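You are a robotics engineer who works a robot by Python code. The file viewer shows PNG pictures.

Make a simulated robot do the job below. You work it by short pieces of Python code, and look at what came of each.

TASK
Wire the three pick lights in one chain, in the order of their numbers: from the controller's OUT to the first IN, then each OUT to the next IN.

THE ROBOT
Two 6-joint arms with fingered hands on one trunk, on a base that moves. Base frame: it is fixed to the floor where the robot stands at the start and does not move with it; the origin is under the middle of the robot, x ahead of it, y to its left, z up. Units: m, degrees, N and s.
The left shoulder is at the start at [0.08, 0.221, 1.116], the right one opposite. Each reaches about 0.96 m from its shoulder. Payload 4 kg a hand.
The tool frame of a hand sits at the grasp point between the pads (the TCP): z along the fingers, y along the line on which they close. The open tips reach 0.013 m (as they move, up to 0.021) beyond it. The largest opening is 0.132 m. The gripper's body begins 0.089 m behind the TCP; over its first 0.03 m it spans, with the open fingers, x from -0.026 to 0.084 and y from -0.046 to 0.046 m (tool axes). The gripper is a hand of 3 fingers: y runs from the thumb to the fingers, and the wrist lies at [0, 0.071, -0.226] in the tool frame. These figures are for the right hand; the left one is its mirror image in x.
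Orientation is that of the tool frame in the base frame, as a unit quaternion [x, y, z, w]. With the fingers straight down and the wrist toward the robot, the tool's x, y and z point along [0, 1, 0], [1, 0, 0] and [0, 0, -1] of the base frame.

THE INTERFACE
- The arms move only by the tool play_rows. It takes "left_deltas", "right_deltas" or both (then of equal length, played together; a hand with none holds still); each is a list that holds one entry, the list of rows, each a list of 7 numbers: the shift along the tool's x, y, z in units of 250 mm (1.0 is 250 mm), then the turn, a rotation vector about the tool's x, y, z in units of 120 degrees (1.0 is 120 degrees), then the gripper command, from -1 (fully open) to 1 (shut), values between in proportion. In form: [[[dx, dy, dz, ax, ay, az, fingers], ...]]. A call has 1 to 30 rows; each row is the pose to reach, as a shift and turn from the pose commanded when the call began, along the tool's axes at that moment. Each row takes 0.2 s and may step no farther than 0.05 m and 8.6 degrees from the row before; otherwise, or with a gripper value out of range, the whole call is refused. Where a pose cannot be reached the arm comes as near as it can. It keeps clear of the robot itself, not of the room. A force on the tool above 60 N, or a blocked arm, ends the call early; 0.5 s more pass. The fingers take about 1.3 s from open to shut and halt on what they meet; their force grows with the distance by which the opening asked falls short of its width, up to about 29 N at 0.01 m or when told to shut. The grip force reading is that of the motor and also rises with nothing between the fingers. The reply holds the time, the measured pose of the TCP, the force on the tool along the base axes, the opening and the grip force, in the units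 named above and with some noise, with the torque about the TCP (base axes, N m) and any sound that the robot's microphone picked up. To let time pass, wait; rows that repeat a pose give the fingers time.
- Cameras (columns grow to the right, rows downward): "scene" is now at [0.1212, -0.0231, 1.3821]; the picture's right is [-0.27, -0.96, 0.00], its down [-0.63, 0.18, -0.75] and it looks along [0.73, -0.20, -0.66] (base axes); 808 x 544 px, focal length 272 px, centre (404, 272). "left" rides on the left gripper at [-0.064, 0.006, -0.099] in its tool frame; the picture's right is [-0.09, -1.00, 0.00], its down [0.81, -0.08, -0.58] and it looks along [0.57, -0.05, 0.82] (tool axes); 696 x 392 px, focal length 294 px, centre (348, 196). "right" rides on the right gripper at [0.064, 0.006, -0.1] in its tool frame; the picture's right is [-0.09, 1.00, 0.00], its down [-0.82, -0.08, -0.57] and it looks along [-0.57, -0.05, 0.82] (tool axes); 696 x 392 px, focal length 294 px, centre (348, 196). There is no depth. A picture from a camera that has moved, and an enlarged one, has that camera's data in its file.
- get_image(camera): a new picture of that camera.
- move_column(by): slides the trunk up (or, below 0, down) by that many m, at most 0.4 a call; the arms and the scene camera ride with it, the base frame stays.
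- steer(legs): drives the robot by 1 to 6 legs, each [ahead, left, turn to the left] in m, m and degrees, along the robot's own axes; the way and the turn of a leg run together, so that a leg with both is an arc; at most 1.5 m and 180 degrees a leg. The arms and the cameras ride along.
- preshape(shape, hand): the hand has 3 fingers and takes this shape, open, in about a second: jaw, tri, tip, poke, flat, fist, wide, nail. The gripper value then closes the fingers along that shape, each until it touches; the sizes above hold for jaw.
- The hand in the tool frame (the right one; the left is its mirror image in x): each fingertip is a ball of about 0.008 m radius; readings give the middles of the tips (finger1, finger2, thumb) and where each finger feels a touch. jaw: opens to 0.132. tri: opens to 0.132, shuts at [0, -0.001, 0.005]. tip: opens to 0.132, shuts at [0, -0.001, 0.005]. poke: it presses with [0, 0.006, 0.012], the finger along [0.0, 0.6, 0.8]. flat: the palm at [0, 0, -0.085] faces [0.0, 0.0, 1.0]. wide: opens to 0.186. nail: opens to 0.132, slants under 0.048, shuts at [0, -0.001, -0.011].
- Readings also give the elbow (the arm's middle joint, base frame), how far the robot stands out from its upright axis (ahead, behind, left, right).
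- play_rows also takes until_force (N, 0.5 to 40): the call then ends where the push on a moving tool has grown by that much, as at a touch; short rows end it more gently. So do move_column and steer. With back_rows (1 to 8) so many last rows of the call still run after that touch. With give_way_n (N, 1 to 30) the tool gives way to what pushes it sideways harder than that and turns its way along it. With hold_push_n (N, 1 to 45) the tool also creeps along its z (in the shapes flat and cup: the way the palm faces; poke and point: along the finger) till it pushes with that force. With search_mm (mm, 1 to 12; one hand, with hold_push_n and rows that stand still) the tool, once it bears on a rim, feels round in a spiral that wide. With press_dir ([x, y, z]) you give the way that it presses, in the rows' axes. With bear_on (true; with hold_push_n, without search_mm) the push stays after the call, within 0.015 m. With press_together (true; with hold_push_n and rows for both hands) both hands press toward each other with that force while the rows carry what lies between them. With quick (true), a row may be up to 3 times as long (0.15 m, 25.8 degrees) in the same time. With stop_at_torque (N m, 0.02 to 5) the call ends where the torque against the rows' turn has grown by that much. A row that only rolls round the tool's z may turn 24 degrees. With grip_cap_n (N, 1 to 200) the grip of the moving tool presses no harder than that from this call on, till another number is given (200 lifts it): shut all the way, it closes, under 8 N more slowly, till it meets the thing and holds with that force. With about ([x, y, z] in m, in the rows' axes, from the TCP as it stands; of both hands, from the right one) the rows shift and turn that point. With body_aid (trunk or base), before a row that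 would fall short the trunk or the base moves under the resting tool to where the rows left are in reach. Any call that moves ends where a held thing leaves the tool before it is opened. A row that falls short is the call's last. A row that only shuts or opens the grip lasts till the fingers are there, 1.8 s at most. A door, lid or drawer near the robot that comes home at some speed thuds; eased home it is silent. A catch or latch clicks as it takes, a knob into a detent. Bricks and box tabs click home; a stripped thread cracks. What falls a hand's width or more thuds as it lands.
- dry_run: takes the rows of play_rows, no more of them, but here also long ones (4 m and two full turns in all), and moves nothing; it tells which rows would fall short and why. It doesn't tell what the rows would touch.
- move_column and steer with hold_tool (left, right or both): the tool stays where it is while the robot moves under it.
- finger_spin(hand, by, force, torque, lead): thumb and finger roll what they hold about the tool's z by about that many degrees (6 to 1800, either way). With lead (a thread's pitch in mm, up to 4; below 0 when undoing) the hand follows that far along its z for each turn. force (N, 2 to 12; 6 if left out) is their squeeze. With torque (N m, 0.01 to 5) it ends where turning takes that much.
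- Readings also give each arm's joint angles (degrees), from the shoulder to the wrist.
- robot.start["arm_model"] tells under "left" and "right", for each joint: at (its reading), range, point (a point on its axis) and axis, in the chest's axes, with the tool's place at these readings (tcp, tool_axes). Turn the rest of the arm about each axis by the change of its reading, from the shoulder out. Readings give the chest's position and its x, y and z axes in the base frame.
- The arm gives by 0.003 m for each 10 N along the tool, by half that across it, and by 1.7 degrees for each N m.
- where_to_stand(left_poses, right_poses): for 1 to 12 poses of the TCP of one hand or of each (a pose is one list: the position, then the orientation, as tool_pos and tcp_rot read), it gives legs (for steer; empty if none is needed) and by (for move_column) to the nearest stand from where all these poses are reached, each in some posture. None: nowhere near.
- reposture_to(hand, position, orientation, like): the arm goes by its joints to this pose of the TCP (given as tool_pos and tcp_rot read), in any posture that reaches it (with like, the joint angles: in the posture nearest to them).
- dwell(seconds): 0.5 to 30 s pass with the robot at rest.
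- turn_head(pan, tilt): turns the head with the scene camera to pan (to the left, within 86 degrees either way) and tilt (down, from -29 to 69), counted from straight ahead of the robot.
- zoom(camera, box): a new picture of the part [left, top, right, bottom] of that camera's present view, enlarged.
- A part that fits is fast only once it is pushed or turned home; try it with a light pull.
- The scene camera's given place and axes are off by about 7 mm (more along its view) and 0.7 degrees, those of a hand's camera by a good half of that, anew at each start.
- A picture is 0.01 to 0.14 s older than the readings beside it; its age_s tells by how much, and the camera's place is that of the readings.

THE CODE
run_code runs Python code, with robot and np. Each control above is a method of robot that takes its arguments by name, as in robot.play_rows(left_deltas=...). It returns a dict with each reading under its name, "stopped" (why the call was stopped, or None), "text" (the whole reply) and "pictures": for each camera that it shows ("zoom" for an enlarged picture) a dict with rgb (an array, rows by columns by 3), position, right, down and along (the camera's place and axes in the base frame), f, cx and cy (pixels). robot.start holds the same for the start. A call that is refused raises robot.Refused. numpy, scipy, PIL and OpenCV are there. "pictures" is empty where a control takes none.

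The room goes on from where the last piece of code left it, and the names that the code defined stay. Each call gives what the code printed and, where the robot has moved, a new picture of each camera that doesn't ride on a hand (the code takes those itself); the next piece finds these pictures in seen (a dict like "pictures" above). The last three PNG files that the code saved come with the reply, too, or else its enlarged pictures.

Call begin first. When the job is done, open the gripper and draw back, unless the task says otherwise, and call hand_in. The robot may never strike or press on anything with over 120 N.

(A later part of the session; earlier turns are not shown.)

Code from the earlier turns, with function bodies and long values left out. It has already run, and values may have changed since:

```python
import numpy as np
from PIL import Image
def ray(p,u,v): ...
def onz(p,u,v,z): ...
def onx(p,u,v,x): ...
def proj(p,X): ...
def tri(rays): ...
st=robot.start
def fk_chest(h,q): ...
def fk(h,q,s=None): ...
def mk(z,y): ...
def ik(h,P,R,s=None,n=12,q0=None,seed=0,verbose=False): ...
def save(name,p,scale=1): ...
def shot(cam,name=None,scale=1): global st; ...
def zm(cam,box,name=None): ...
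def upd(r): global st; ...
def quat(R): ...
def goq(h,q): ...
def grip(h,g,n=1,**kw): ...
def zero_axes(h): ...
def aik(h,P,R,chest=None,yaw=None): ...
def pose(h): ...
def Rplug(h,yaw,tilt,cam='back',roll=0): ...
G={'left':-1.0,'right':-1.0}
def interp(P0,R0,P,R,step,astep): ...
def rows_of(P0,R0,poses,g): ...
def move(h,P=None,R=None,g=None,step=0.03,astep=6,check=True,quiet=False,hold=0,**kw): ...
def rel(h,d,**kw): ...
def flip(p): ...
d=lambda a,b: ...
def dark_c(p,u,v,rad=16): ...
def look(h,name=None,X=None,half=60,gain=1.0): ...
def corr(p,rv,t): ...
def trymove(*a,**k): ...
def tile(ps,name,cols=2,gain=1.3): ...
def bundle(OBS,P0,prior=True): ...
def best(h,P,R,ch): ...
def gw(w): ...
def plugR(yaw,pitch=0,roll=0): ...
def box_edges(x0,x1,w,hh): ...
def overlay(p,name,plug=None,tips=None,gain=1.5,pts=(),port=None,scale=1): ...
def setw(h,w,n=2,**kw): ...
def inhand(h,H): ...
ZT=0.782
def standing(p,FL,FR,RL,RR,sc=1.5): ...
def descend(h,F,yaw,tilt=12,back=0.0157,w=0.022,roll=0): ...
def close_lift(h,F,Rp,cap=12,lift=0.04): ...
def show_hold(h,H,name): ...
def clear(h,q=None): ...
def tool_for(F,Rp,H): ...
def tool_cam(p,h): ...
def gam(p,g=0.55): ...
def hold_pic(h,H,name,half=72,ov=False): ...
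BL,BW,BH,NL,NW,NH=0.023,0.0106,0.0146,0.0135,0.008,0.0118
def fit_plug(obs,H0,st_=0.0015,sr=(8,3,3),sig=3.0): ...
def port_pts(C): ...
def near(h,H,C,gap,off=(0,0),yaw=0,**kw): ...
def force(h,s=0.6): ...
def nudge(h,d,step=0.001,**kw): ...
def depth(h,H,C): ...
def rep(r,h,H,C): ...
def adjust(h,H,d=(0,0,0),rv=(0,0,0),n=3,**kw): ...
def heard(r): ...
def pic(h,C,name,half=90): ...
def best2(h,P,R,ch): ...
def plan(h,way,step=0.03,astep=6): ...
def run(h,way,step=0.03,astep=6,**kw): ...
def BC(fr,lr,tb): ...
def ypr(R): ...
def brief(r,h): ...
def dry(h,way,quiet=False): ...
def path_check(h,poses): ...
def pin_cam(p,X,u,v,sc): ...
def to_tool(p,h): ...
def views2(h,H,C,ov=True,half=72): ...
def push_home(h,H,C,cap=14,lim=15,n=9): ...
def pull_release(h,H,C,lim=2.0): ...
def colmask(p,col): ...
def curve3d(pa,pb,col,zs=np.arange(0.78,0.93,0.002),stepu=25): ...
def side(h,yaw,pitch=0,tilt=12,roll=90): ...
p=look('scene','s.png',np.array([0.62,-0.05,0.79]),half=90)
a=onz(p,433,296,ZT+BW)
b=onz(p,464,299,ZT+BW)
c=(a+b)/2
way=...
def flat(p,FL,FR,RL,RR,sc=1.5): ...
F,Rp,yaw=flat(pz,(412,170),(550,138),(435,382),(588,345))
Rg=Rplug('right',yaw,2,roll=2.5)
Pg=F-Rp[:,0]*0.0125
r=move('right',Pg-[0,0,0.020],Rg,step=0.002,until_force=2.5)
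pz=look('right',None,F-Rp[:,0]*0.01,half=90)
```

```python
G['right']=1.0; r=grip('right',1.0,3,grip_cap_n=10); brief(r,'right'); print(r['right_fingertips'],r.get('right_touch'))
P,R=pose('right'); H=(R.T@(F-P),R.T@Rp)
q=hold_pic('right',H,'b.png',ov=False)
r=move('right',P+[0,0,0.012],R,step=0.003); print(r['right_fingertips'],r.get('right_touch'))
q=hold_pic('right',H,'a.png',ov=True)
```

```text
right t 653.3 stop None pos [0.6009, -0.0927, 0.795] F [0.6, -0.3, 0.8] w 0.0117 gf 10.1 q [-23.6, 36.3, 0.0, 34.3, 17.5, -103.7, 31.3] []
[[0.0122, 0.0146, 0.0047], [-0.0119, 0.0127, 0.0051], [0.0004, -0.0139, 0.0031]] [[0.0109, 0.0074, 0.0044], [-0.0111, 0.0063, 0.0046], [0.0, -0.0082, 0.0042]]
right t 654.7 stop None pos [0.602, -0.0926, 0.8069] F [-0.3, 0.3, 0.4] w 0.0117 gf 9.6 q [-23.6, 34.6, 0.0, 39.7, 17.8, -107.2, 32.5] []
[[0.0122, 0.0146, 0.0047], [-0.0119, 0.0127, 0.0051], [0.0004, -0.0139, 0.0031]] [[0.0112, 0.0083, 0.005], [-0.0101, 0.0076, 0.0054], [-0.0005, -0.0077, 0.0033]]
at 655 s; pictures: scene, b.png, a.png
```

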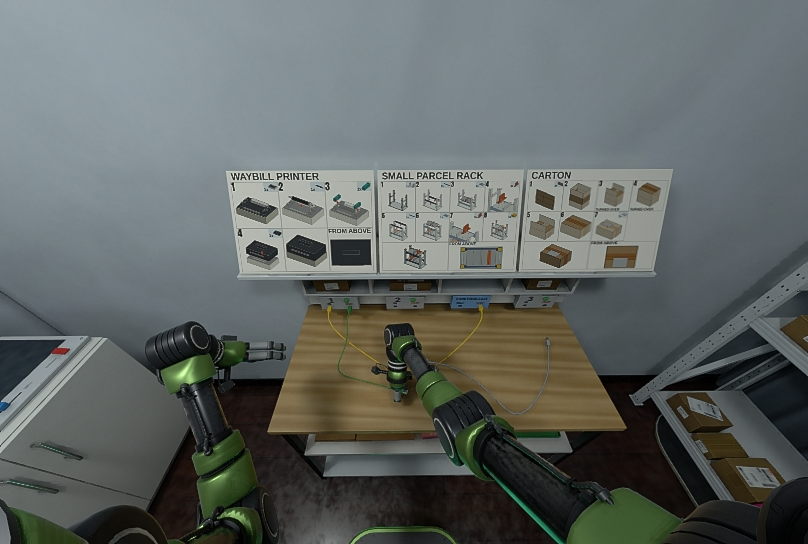

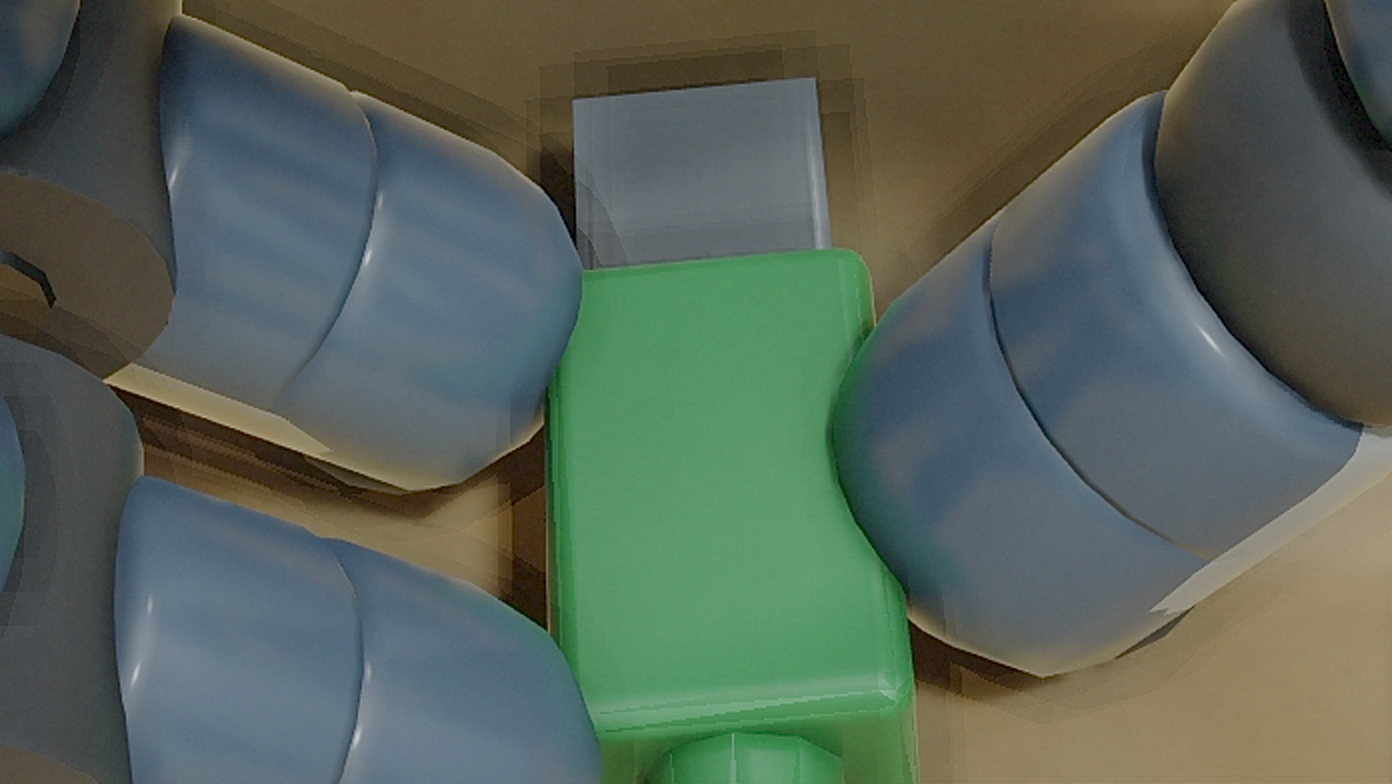

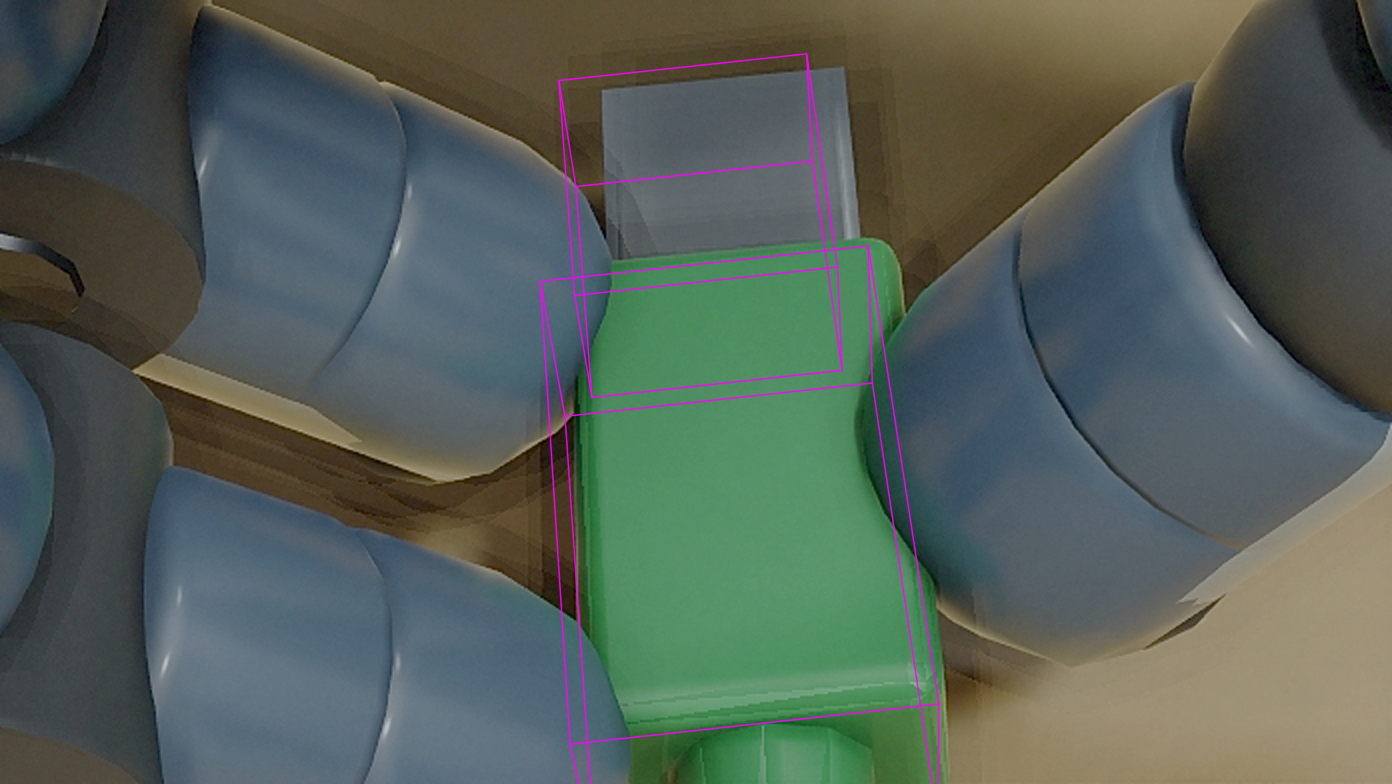

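```python
r=upd(robot.move_column(by=0.05)); print(r['stopped'],r['chest position'],pose('right')[0],r['right_gripper_width'])
HP=np.array([0.725,-0.085,0.98])
way=[(np.array([0.63,-0.10,0.88]),Rplug('right',-70,10,roll=14)),(np.array([0.68,-0.10,0.93]),Rplug('right',-38,18,roll=12)),(HP,Rplug('right',-10,22))]
for P,R in way: print(aik('right',P,R)[:1])
if dry('right',way): r=run('right',way,step=0.012,astep=4); print(r.get('right_touch'))
p=look('scene','s.png',np.array([0.70,-0.02,0.9]),half=110)
p2=look('right','r.png',gain=1.3)
p3=look('left','l.png',gain=1.3)
```

```text
None [0.0686, -0.1093, 1.5051] [ 0.6018 -0.0919  0.8564] 0.0117
[(np.float64(5.7), array([ -28. ,   29.5,    0. ,   52.6,   -3.6, -109.3,   13.8]))]
[(np.float64(6.0), array([ -29.3,   31.7,    0. ,   56. ,  -24.7, -109. ,  -16.7]))]
[(np.float64(12.3), array([ -31.7,   37.7,    0. ,   51.5,  -43.2, -102.7,  -43.4]))]
dry: every row is in reach
right fingertips at the last pose, as now bent (base frame): [[0.718, -0.071, 0.972], [0.74, -0.076, 0.981], [0.724, -0.101, 0.978]]
right t 661.3 stop None pos [0.7252, -0.0857, 0.9815] F [0.2, -0.2, 0.1] w 0.0118 gf 10.1 q [-31.7, 37.3, 0.0, 52.6, -43.0, -103.4, -43.7] []
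[[0.0111, 0.0078, 0.0028], [-0.0114, 0.0073, 0.0043], [0.0002, -0.0088, 0.0038]]
at 661 s; pictures: scene, s.png, r.png, l.png
```

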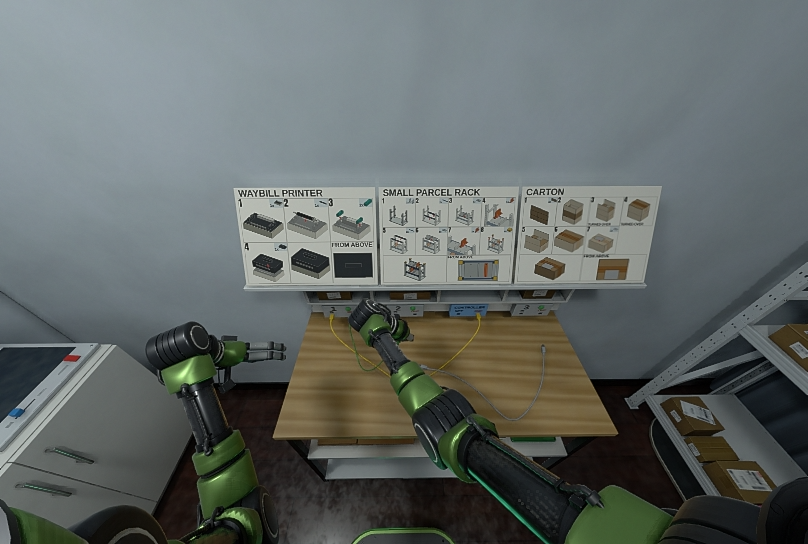

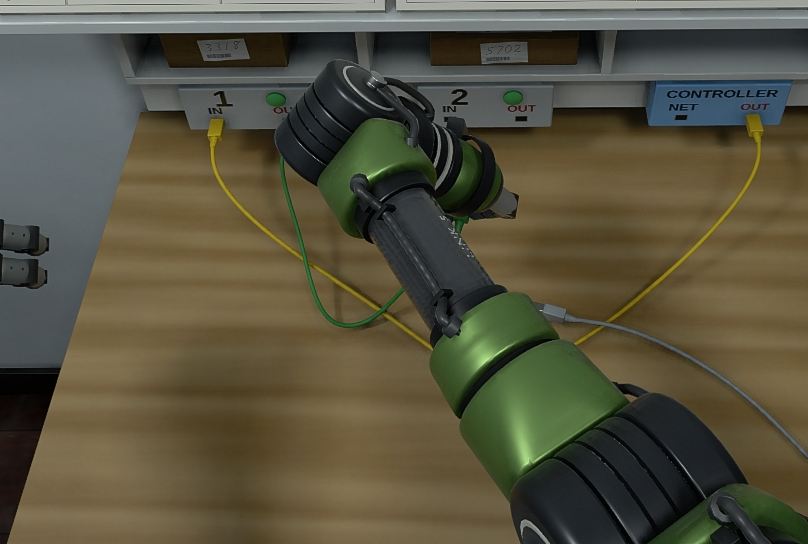

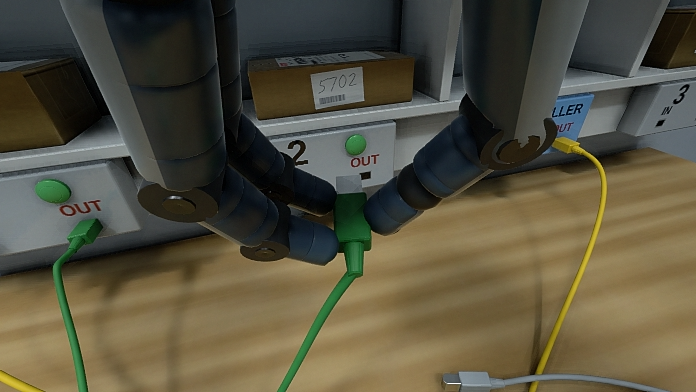

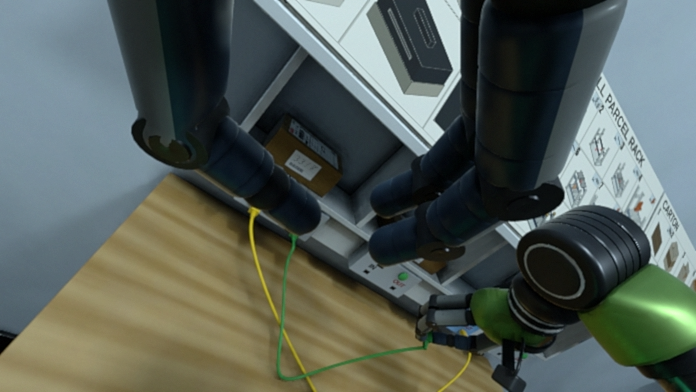

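```python
from scipy import ndimage as ndi
def gmask(p):
    im=p['rgb'].astype(int); return (im[...,1]>im[...,0]+18)&(im[...,1]>im[...,2]+8)
def match(pa,uv,pb,mb,d0=0.05,d1=0.35):
    out=[]; dt=ndi.distance_transform_edt(~mb)-ndi.distance_transform_edt(mb)
    for u,v in uv:
        o,d=ray(pa,u,v); ds=np.arange(d0,d1,0.0003); X=np.array(o)+ds[:,None]*np.array(d)/np.linalg.norm(d)
        px=np.array([proj(pb,x) for x in X]); c=ndi.map_coordinates(dt,[px[:,1]-.5,px[:,0]-.5],order=1,cval=99)
        i=np.argmin(c); w=np.where((c<0)&(abs(ds-ds[i])<0.01))[0]
        out.append((X[w].mean(0) if len(w) else X[i],c[i]))
    return out
setw('left',0.03)
way=[(np.array([0.62,0.12,1.02]),side('left',-10,10,22,roll=70)),(np.array([0.655,0.025,0.955]),side('left',-20,20,22))]
for P,R in way: print(aik('left',P,R)[:1])
if dry('left',way): r=run('left',way,step=0.02,astep=5)
pr=look('right','r.png',gain=1.3)
pl=look('left','l.png',gain=1.3)
print(ray(pr,300,300))
```

```text
[(np.float64(25.4), array([  24.4,   10.5,    0. ,   85.5,   37.7,  -89.6, -107.7]))]
[]
dry: every row is in reach
left fingertips at the last pose, as now bent (base frame): [[0.638, 0.022, 0.973], [0.661, 0.022, 0.981], [0.664, 0.018, 0.933]]
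Traceback (most recent call last):
  File "code131", line 15, in <module>
    if dry('left',way): r=run('left',way,step=0.02,astep=5)
                          ~~~^^^^^^^^^^^^^^^^^^^^^^^^^^^^^^
  File "code66", line 10, in run
    if w<0.5 or j>35: raise RuntimeError(f'path margin {w} jump {j} q {q}')
                      ^^^^^^^^^^^^^^^^^^^^^^^^^^^^^^^^^^^^^^^^^^^^^^^^^^^^^
RuntimeError: path margin -999 jump 999 q [  16.6   27.     0.    39.    58.3  -77.8 -132.9]
at 663 s; pictures: scene
```

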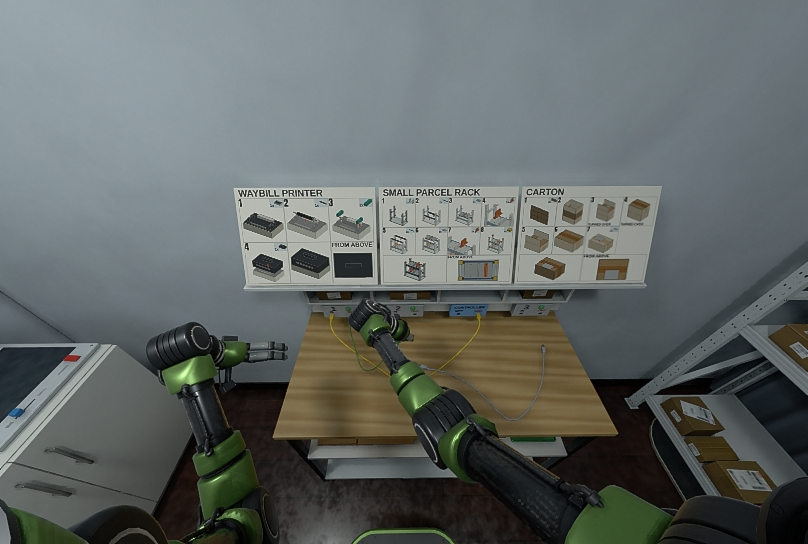

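```python
tests=[('right',HP,Rplug('right',-10,22)),('right',HP,Rplug('right',5,25)),('left',(0.655,0.025,0.955),side('left',-20,20,22)),('left',(0.66,-0.07,0.95),side('left',-25,25,22)),('right',HP,side('right',0,0,12)),('right',HP+[0,-0.06,0],side('right',10,-10,12))]
for bx in (0.10,0.13,0.16):
 for by in (-0.10,-0.05,0.0):
  for cz in (1.46,1.505):
    print(bx,by,cz,[best2(h,np.array(P),R,(bx,by,cz)) for h,P,R in tests])
```

```text
0.1 -0.1 1.46 [2, 13, 31, 39, 38, 23]
0.1 -0.1 1.505 [8, 18, 36, 25, 44, 31]
0.1 -0.05 1.46 [4, 15, 35, 44, 34, 20]
0.1 -0.05 1.505 [9, 20, 40, 26, 40, 26]
0.1 0.0 1.46 [6, 17, 40, 46, 30, 18]
0.1 0.0 1.505 [10, 22, 43, 24, 36, None]
0.13 -0.1 1.46 [0, 10, 29, 37, 37, 20]
0.13 -0.1 1.505 [4, 15, 33, 33, 42, 26]
0.13 -0.05 1.46 [1, 12, 33, 43, 32, 16]
0.13 -0.05 1.505 [6, 17, 38, 36, 38, 23]
0.13 0.0 1.46 [3, 15, 39, 49, 28, 14]
0.13 0.0 1.505 [8, 20, 43, 38, 33, 21]
0.16 -0.1 1.46 [-3, 8, 27, 36, 36, 18]
0.16 -0.1 1.505 [1, 12, 31, 36, 41, 24]
0.16 -0.05 1.46 [-1, 10, 32, 42, 31, 14]
0.16 -0.05 1.505 [3, 15, 36, 39, 36, 20]
0.16 0.0 1.46 [1, 13, 38, 48, 26, 11]
0.16 0.0 1.505 [6, 18, 42, 41, 32, 17]
at 663 s; pictures: none, as the robot has not moved
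```

```python
move('right',HP,Rplug('right',5,25),astep=4)
r=upd(robot.steer(legs=[[0.072,0.055,0]],hold_tool='right')); print(r['stopped'],r['chest position'],pose('right')[0],r['right_gripper_width'],r['right_joint angles'])
way=[(np.array([0.65,0.15,1.03]),side('left',-10,10,22,roll=70)),(np.array([0.655,0.01,0.96]),side('left',-15,20,22))]
for P,R in way: print(aik('left',P,R)[:1])
if dry('left',way): r=run('left',way,step=0.02,astep=5)
pr=look('right','r.png',gain=1.3)
pl=look('left','l.png',gain=1.3)
p=look('scene','s.png',np.array([0.70,-0.02,0.9]),half=110)
print(ray(pr,300,300))
```

```text
right t 664.3 stop None pos [0.7252, -0.0859, 0.9788] F [0.6, -1.2, -1.6] w 0.0118 gf 10.4 q [-31.5, 29.4, 0.0, 64.9, -46.0, -93.8, -56.4] []
None [0.1385, -0.054, 1.5047] [ 0.725  -0.085   0.9796] 0.0118 [-30.4, 14.2, 0.0, 87.9, -46.6, -98.2, -62.7]
[(np.float64(23.1), array([  23.6,    3.2,    0. ,   96.2,   37.7,  -91.9, -105. ]))]
[(np.float64(42.0), array([   8.7,    8.3,    0. ,   63.6,   62.6,  -73. , -123. ]))]
dry: every row is in reach
left fingertips at the last pose, as now bent (base frame): [[0.638, 0.006, 0.978], [0.66, 0.008, 0.985], [0.664, 0.004, 0.937]]
left t 671.5 stop None pos [0.6556, 0.0096, 0.9598] F [-0.1, -0.2, -0.9] w 0.0292 gf 0.1 q [8.5, 8.1, 0.0, 64.0, 62.6, -72.9, -122.4] []
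(array([ 0.6285, -0.0884,  1.0448]), array([ 0.6401,  0.1954, -0.743 ]))
at 671 s; pictures: scene, r.png, l.png, s.png
```

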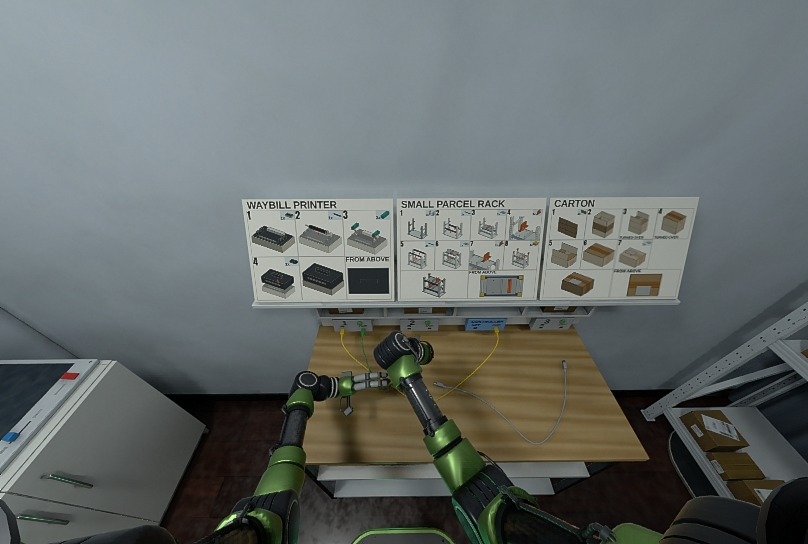

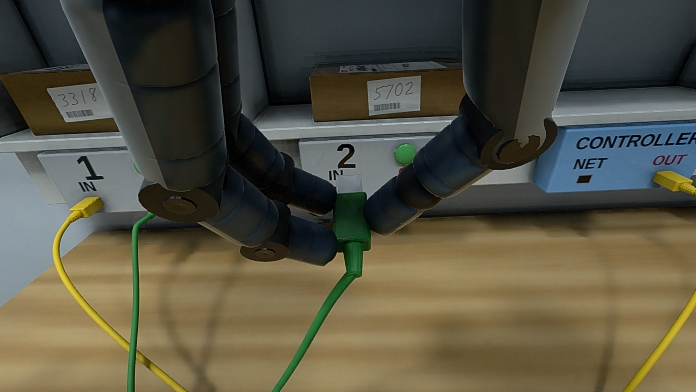

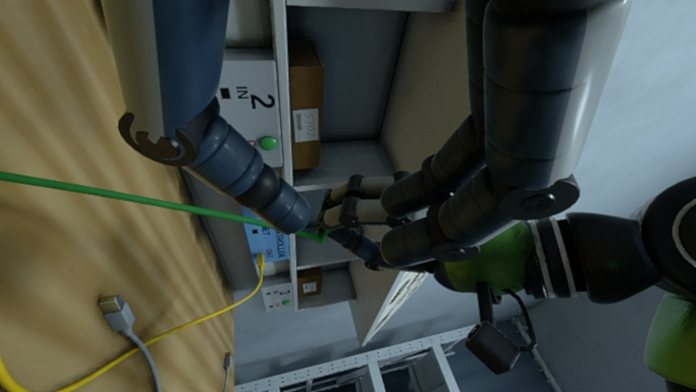

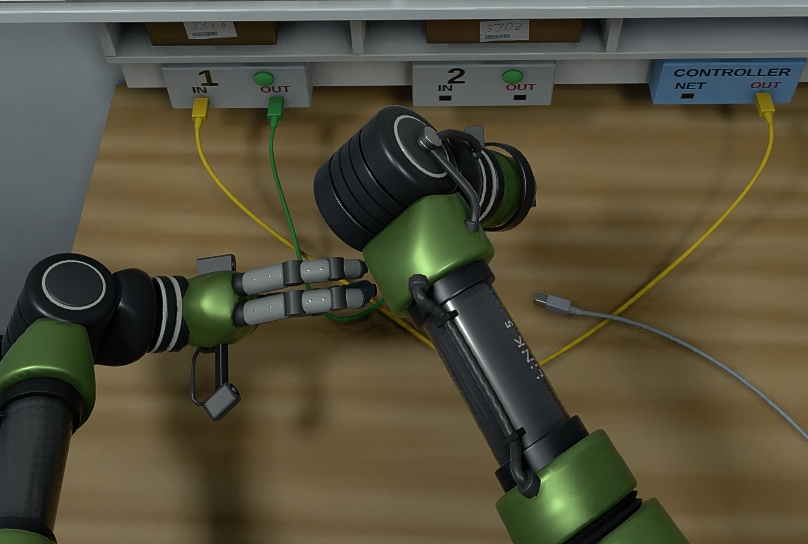

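```python
def cline(p,m,vs,u0,u1):
    out=[]
    for v in vs:
        u=np.where(m[v,u0:u1])[0]
        if len(u): out.append((u.mean()+u0+.5,v+.5))
    return out
mr=gmask(pr); ml=gmask(pl); ml[:,335:]=False
uv=cline(pr,mr,range(280,392,10),250,370)
res=match(pr,uv,pl,ml,0.08,0.25)
P,R=pose('right'); print(P)
for (u,v),(X,c) in zip(uv,res): print(round(u),round(v),X.round(4),round(c,1),np.round(proj(pl,X)),round(np.linalg.norm(X-P),4))
Fi,Ri=inhand('right',H); print(Fi,Fi-Ri[:,0]*0.036,proj(pl,Fi-Ri[:,0]*0.036),proj(pr,Fi-Ri[:,0]*0.036))
Image.fromarray((ml*255).astype(np.uint8)).save('a.png')
```

```text
[ 0.7246 -0.0862  0.98  ]
346 280 [ 0.7142 -0.0823  0.9561] -3.1 [308. 236.] 0.0263
338 290 [ 0.7131 -0.0789  0.9517] -2.5 [302. 235.] 0.0314
330 300 [ 0.7119 -0.0755  0.9474] 0.1 [296. 235.] 0.0366
324 310 [ 0.7246 -0.0701  0.9254] -0.1 [262. 220.] 0.0569
319 320 [ 0.7204 -0.0676  0.9237] -2.9 [260. 223.] 0.0595
313 330 [ 0.7223 -0.0634  0.9136] -3.0 [243. 219.] 0.0703
308 340 [ 0.7226 -0.0596  0.9051] -4.0 [229. 217.] 0.0795
302 350 [ 0.7239 -0.0552  0.8945] -4.0 [210. 213.] 0.0909
296 360 [ 0.7241 -0.0506  0.8851] -4.0 [192. 210.] 0.1013
290 370 [ 0.7251 -0.0454  0.8738] -3.3 [170. 205.] 0.1137
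283 380 [ 0.7248 -0.0398  0.8639] -3.8 [147. 201.] 0.125
276 390 [ 0.7244 -0.0339  0.8537] -3.5 [122. 197.] 0.1367
[ 0.7389 -0.084   0.9777] [ 0.7059 -0.087   0.9637] [320.0491 247.4668] [357.1981 282.2762]
at 671 s; pictures: a.png
```

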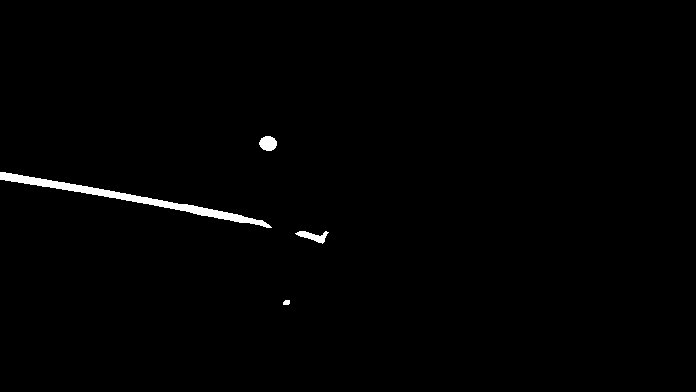

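```python
q=hold_pic('right',H,'a.png',half=100,ov=True)
Pl,Rl=pose('left')
setw('left',0.07)
move('left',Pl+[0.0,0.03,0.0],side('left',-40,20,22))
pl2=look('left','l.png',gain=1.3)
plz=look('left',None,P,half=90); overlay(gam(plz,0.7),'b.png',inhand('right',H),None,scale=1.5,gain=1.1,pts=[x for x,c in res])
```

```text
left t 674.3 stop None pos [0.656, 0.0401, 0.9581] F [0.1, -0.6, -0.5] w 0.0702 gf 0.1 q [9.7, 36.4, 0.0, 18.2, 56.2, -84.9, -150.4] []
at 674 s; pictures: scene, a.png, l.png, b.png
```

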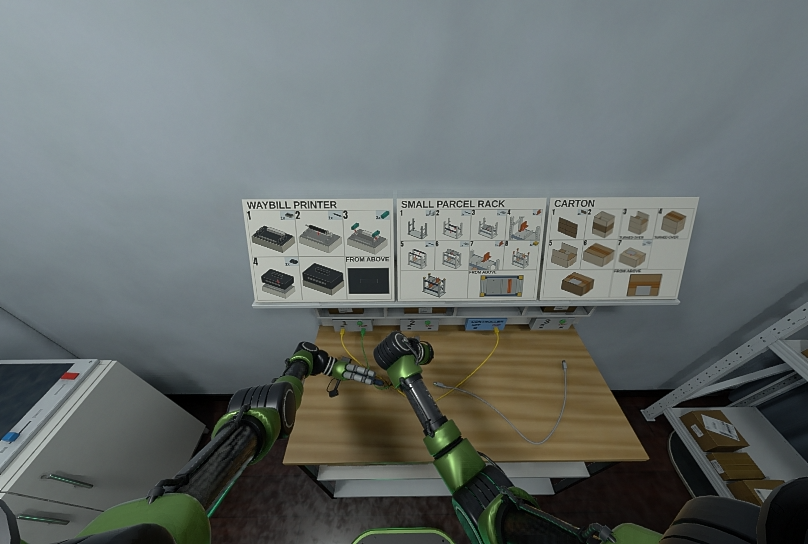

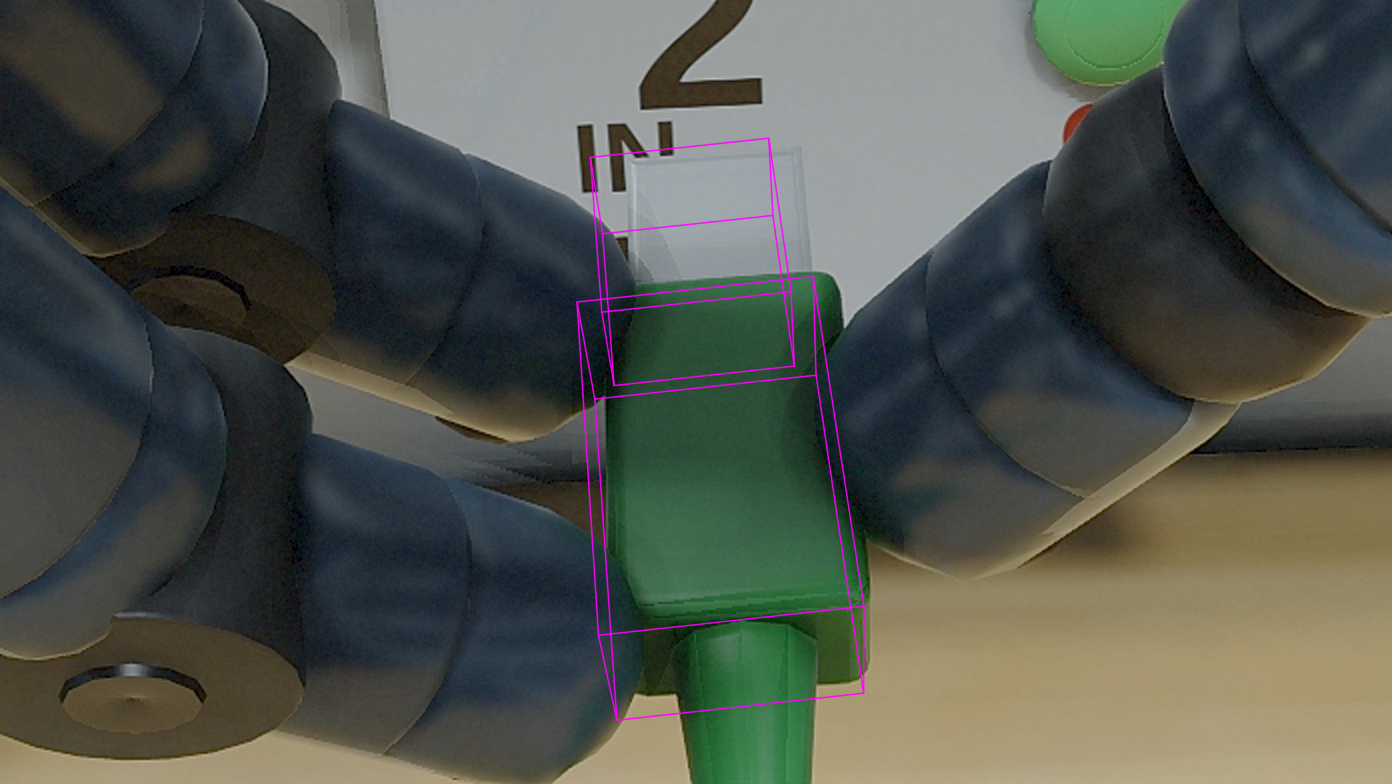

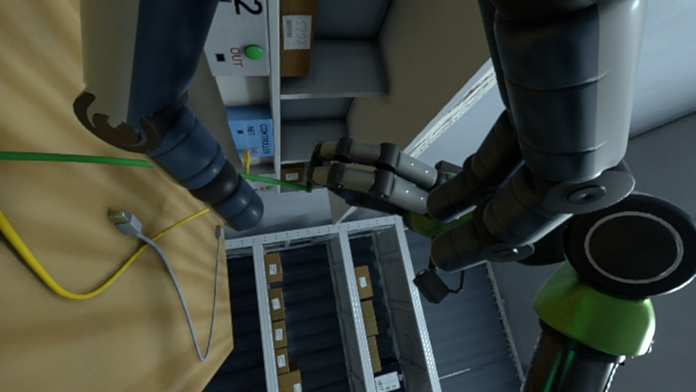

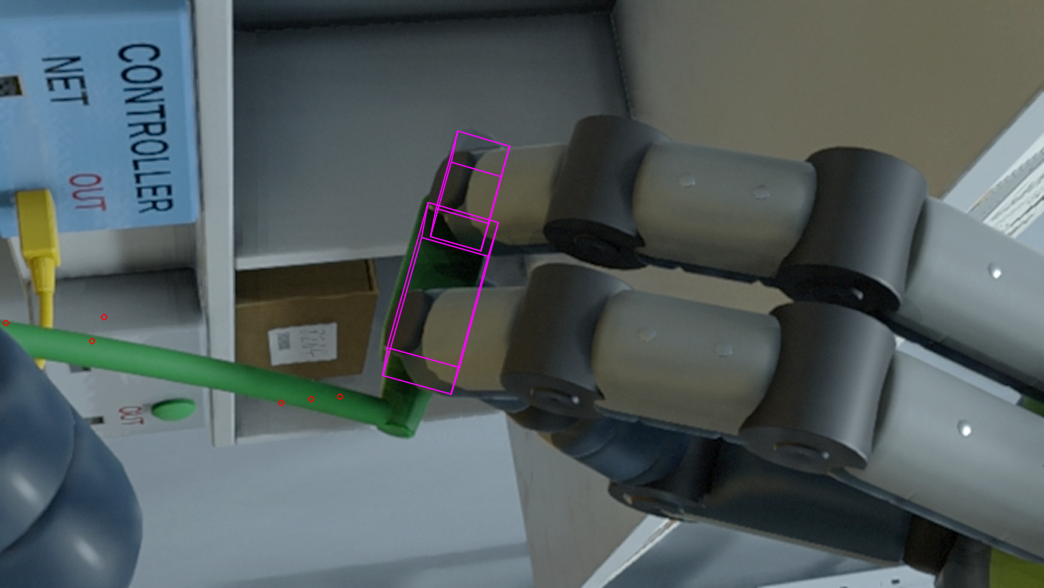

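```python
setw('left',0.04)
move('left',np.array([0.68,0.09,0.99]),side('left',-15,30,15))
HP=np.array([0.775,-0.07,1.0])
way=[(np.array([0.75,-0.08,0.985]),Rplug('right',-5,45)),(HP,Rplug('right',-15,68))]
for P,R in way: print(aik('right',P,R)[:1])
if dry('right',way): r=run('right',way,step=0.01,astep=4); print(r.get('right_touch'))
pr=look('right','r.png',gain=1.3)
pl=look('left','l.png',gain=1.3)
p=look('scene','s.png',np.array([0.70,-0.02,0.9]),half=110)
```

```text
left t 677.2 stop None pos [0.6785, 0.0899, 0.9913] F [-0.1, 0.0, 0.1] w 0.0391 gf 0.0 q [17.7, 17.2, 0.0, 56.5, 63.4, -82.9, -137.8] []
[(np.float64(20.9), array([-35. ,  13.2,   0. ,  82.2, -57.6, -94.1, -36.6]))]
[(np.float64(18.9), array([-39.9,  18.9,   0. ,  64.1, -72.4, -96.1,  -5.3]))]
dry: every row is in reach
right fingertips at the last pose, as now bent (base frame): [[0.778, -0.057, 0.987], [0.787, -0.062, 1.01], [0.775, -0.085, 0.999]]
right t 680.4 stop None pos [0.7754, -0.0711, 1.0001] F [-0.2, -0.1, -0.8] w 0.0122 gf 9.8 q [-40.0, 18.4, 0.0, 65.2, -72.6, -96.3, -5.8] []
[[0.011, 0.0069, 0.0051], [-0.0116, 0.0071, 0.0051], [0.0005, -0.0074, 0.0038]]
at 680 s; pictures: scene, r.png, l.png, s.png
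```

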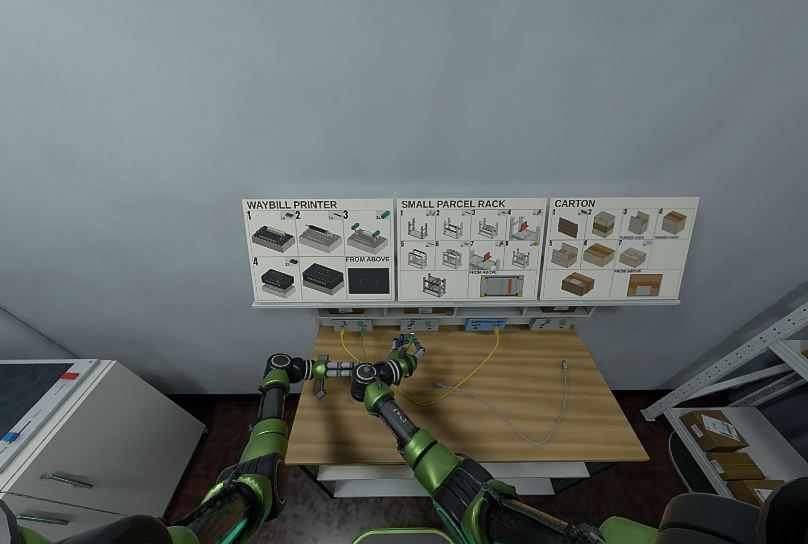

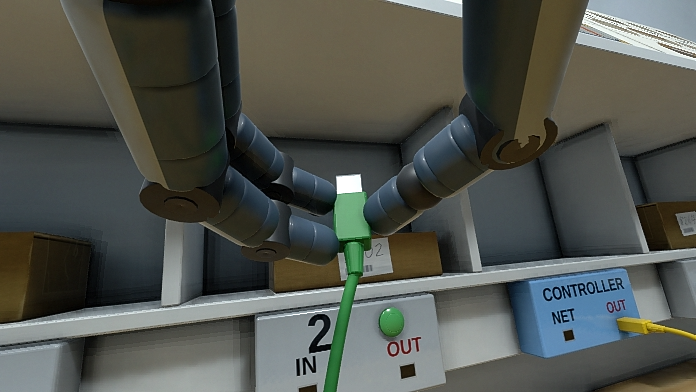

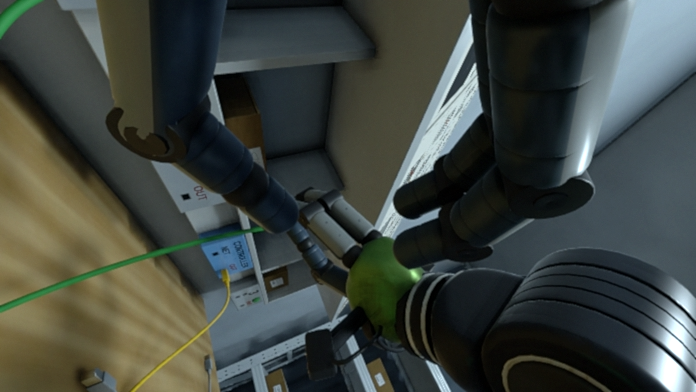

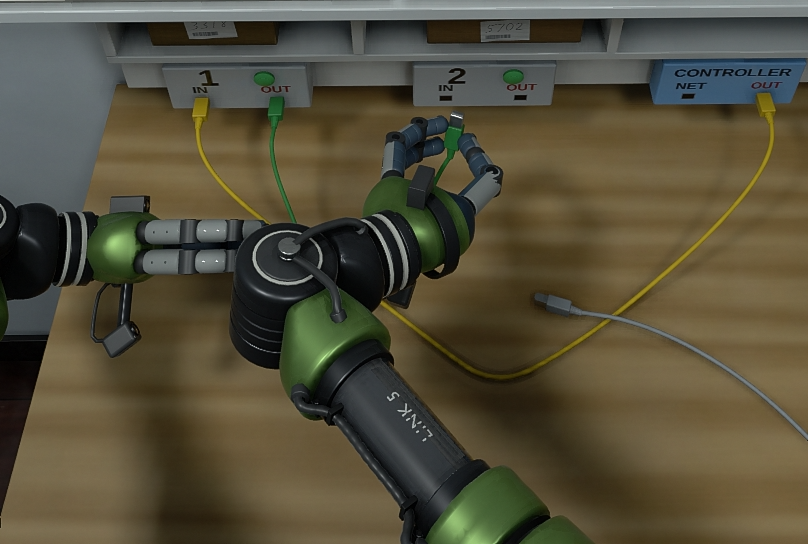

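```python
mr=gmask(pr); ml=gmask(pl); ml[:,275:]=False; ml[:100]=False
uv=cline(pr,mr,range(280,392,10),300,370)
res=match(pr,uv,pl,ml,0.08,0.25)
P,R=pose('right'); print(P)
for (u,v),(X,c) in zip(uv,res): print(round(u),round(v),X.round(4),round(c,1),np.round(proj(pl,X)),round(np.linalg.norm(X-P),4))
Fi,Ri=inhand('right',H); print(Fi,Fi-Ri[:,0]*0.036,Ri[:,0])
Xs=np.array([X for X,c in res if c<0]); d=np.linalg.svd(Xs-Xs.mean(0))[2][0]; d*=np.sign(d[2]); print(d,np.degrees(np.arctan2(d[1],d[0])),np.degrees(np.arcsin(d[2])))
```

```text
[ 0.7754 -0.0711  1.0001]
352 280 [ 0.7752 -0.0679  0.9753] 3.3 [267. 228.] 0.025
350 290 [ 0.7743 -0.0663  0.972 ] -1.1 [263. 229.] 0.0286
348 300 [ 0.7756 -0.0656  0.9685] -3.0 [259. 229.] 0.0321
345 310 [ 0.7746 -0.0641  0.9653] -3.0 [256. 230.] 0.0355
342 320 [ 0.7743 -0.0628  0.9621] -2.9 [252. 230.] 0.0389
340 330 [ 0.7737 -0.0616  0.9591] -2.0 [249. 231.] 0.0421
339 340 [ 0.774  -0.0609  0.9559] -2.0 [245. 232.] 0.0454
336 350 [ 0.774  -0.0598  0.9529] -2.0 [242. 232.] 0.0486
335 360 [ 0.774  -0.059   0.9499] -2.1 [238. 233.] 0.0517
334 370 [ 0.7735 -0.0581  0.9471] -2.0 [235. 233.] 0.0546
332 380 [ 0.7734 -0.0572  0.9442] -2.0 [231. 234.] 0.0576
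330 390 [ 0.7728 -0.0563  0.9416] -2.0 [228. 235.] 0.0604
[ 0.7874 -0.0734  1.0083] [ 0.7731 -0.0696  0.9754] [ 0.3955 -0.104   0.9125]
[ 0.0558 -0.3158  0.9472] -79.97972698980881 71.295938022064
at 680 s; pictures: none, as the robot has not moved
```

```python
HP=np.array([0.775,-0.05,1.02])
Rl=side('left',-10,52,0); Pl=np.array([0.768,-0.04,0.962])
print(aik('left',Pl,Rl)[:1],aik('left',Pl-Rl[:,2]*0.06,Rl)[:1],aik('left',Pl,side('left',0,52,0))[:1],aik('left',Pl,side('left',10,52,0))[:1],aik('left',Pl,side('left',5,45,0))[:1])
way=[(HP,Rplug('right',-8,60))]
for P,R in way: print(aik('right',P,R)[:1])
if dry('right',way): r=run('right',way,step=0.01,astep=4); print(r.get('right_touch'))
print(clear('right'))
```

```text
[] [] [(np.float64(32.0), array([  0.5,  28.9,   0. ,  34. , -99.7,  52.3,  13.7]))] [(np.float64(48.5), array([  -1. ,   18.8,    0. ,   50.5, -102.5,   43.3,   24.7]))] [(np.float64(41.9), array([  -0.1,   23.8,    0. ,   43.9, -107.4,   50.2,   29.8]))]
[(np.float64(21.4), array([-39.4,  16.9,   0. ,  75.4, -67.7, -93.6, -21.2]))]
dry: every row is in reach
right fingertips at the last pose, as now bent (base frame): [[0.774, -0.037, 1.007], [0.786, -0.039, 1.028], [0.776, -0.064, 1.018]]
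right t 681.5 stop None pos [0.7748, -0.0495, 1.019] F [0.1, -0.8, -0.9] w 0.0122 gf 10.2 q [-39.6, 16.6, 0.0, 75.9, -67.5, -93.8, -21.4] []
[[0.011, 0.0065, 0.0048], [-0.011, 0.007, 0.0058], [0.0, -0.0084, 0.0033]]
{'wrist': [0.589, 0.047, 1.134], 'dx': np.float64(-0.309), 'gap': np.float64(0.261), 'ledge': np.float64(0.135), 'elbow': [0.33, -0.178, 1.157]}
at 681 s; pictures: scene
```

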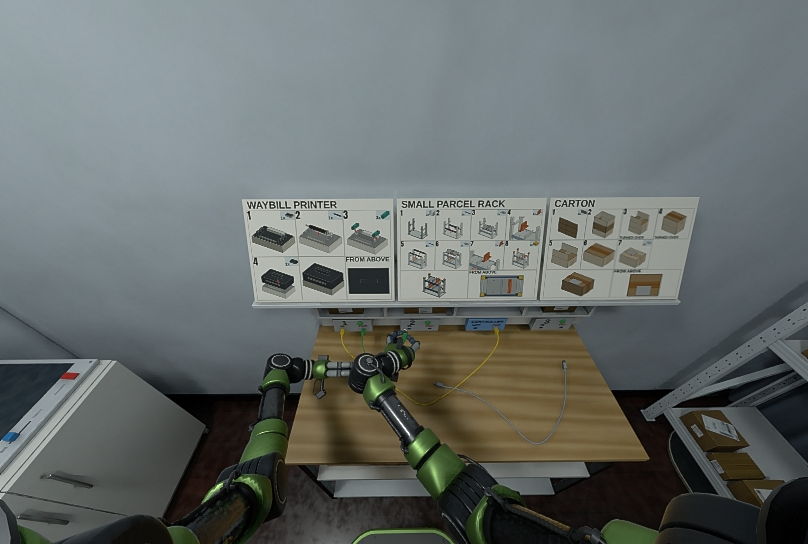

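```python
Rl=side('left',10,50,0)
way=[(np.array([0.73,0.07,0.98]),side('left',5,40,5)),(Pl-Rl[:,2]*0.06,Rl)]
if dry('left',way): r=run('left',way,step=0.015,astep=4)
def cordfit(show=True):
    global pr,pl
    pr=look('right','r.png',gain=1.3); pl=look('left','l.png',gain=1.3)
cordfit()
```

```text
dry: every row is in reach
left fingertips at the last pose, as now bent (base frame): [[0.729, 0.008, 0.972], [0.745, 0.011, 0.99], [0.78, 0.018, 0.944]]
left t 683.9 stop None pos [0.7568, 0.0178, 0.9627] F [0.1, 0.1, -0.5] w 0.0391 gf 0.0 q [6.4, 17.2, 0.0, 53.6, 73.7, -51.3, -153.1] []
at 684 s; pictures: scene, r.png, l.png
```

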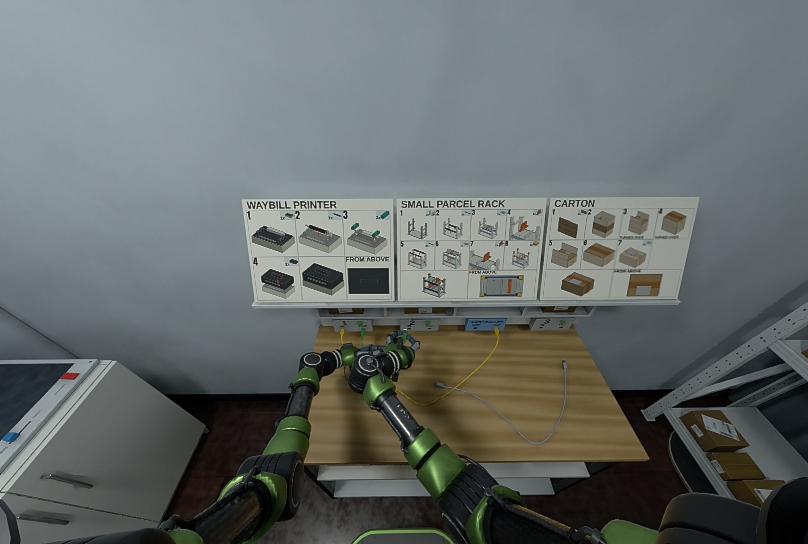

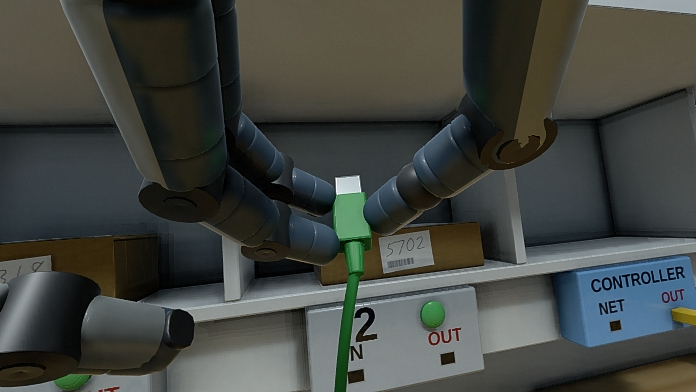

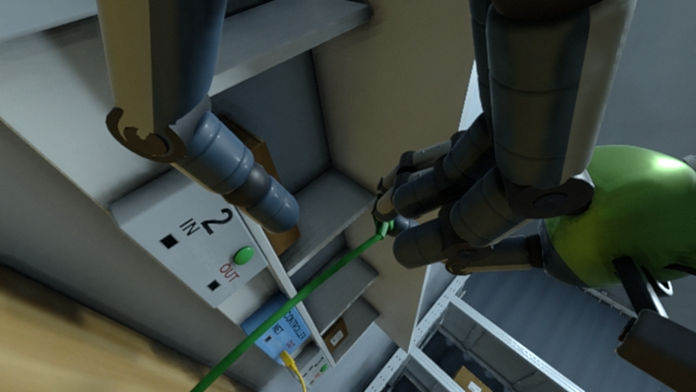

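```python
mr=gmask(pr); ml=gmask(pl); ml[:,385:]=False; ml[:275,:270]=False
uv=cline(pr,mr,range(280,392,10),300,370)
res=match(pr,uv,pl,ml,0.08,0.25)
P,R=pose('right'); PL,RL=pose('left'); print(P)
for (u,v),(X,c) in zip(uv,res): print(round(u),round(v),X.round(4),round(c,1),np.round(proj(pl,X)),round(np.linalg.norm(X-P),4),(RL.T@(X-PL)).round(4))
Fi,Ri=inhand('right',H); print(Fi,Fi-Ri[:,0]*0.036,Ri[:,0])
Xs=np.array([X for X,c in res if c<0]); d=np.linalg.svd(Xs-Xs.mean(0))[2][0]; d*=np.sign(d[2]); print(d,RL.T@d)
tipsR=[P+R@np.array(t) for t in st['right_fingertips']]; print([ (RL.T@(t-PL)).round(4) for t in tipsR])
```

```text
[ 0.775 -0.05   1.019]
354 280 [ 0.7707 -0.0469  0.9951] -3.2 [375. 239.] 0.0245 [0.0265 0.0187 0.0661]
352 290 [ 0.7713 -0.0461  0.9914] -3.2 [371. 242.] 0.0281 [0.0241 0.0158 0.0654]
350 300 [ 0.7708 -0.0449  0.988 ] -3.4 [367. 245.] 0.0317 [0.0213 0.0138 0.0642]
349 310 [ 0.7711 -0.0443  0.9843] -3.3 [363. 248.] 0.0354 [0.0188 0.0111 0.0636]
347 320 [ 0.7707 -0.0432  0.981 ] -3.3 [359. 251.] 0.0389 [0.0161 0.0091 0.0625]
346 330 [ 0.7709 -0.0425  0.9774] -3.6 [355. 254.] 0.0425 [0.0136 0.0066 0.0618]
345 340 [ 0.7712 -0.0419  0.9738] -3.7 [350. 257.] 0.0461 [0.0111 0.0039 0.0613]
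344 350 [ 0.7709 -0.041   0.9705] -4.0 [346. 260.] 0.0495 [0.0085 0.002  0.0603]
342 360 [ 0.7711 -0.0404  0.967 ] -3.3 [341. 264.] 0.053 [ 0.006  -0.0005  0.0598]
342 370 [ 0.7716 -0.04    0.9634] -3.6 [336. 267.] 0.0566 [ 0.0036 -0.0033  0.0594]
341 380 [ 0.7714 -0.0393  0.9601] -3.5 [332. 271.] 0.06 [ 0.001  -0.0053  0.0587]
340 390 [ 0.7714 -0.0388  0.9567] -3.6 [327. 275.] 0.0634 [-0.0015 -0.0075  0.0583]
[ 0.7882 -0.0509  1.0254] [ 0.7692 -0.0483  0.9949] [ 0.5275 -0.0745  0.8463]
[-0.0145 -0.2066  0.9783] [0.7168 0.6673 0.2021]
[array([0.0382, 0.0226, 0.057 ]), array([0.0626, 0.0249, 0.0608]), array([0.0455, 0.0309, 0.084 ])]
at 684 s; pictures: none, as the robot has not moved
```

```python
Rl=side('left',10,57,-7); Xc=np.array([0.7716,-0.040,0.9634]); Pl=Xc-Rl[:,2]*0.003-Rl[:,1]*0.002
print(aik('left',Pl,Rl)[:2], Rl.T@d)
way=[(Pl-Rl[:,2]*0.035,Rl),(Pl,Rl)]
if dry('left',way): r=run('left',way,step=0.006,astep=3); print(r.get('left_touch'),r.get('right_touch'))
cordfit()
plz=look('left',None,Xc,half=100); overlay(gam(plz,0.7),'b.png',None,None,scale=1.5,gain=1.1,pts=[x for x,c in res])
```

```text
[(np.float64(49.1), array([  -0.5,   20.5,    0. ,   51.1, -107.9,   44.9,   21.7])), (np.float64(13.7), array([  -0.5,   20.5,    0. ,   51.1,   72.1,  -44.9, -158.3]))] [0.8118 0.5749 0.1028]
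dry: every row is in reach
left fingertips at the last pose, as now bent (base frame): [[0.744, -0.045, 0.967], [0.757, -0.046, 0.987], [0.798, -0.036, 0.947]]
left t 686.3 stop None pos [0.7738, -0.0364, 0.9618] F [0.0, -0.2, 0.0] w 0.0391 gf 0.0 q [-0.6, 20.3, 0.0, 51.8, 71.7, -45.2, -157.8] []
None [[0.0112, 0.0074, 0.0034], [-0.0105, 0.0055, 0.0051], [0.0002, -0.0082, 0.0044]]
at 686 s; pictures: scene, r.png, l.png, b.png
```

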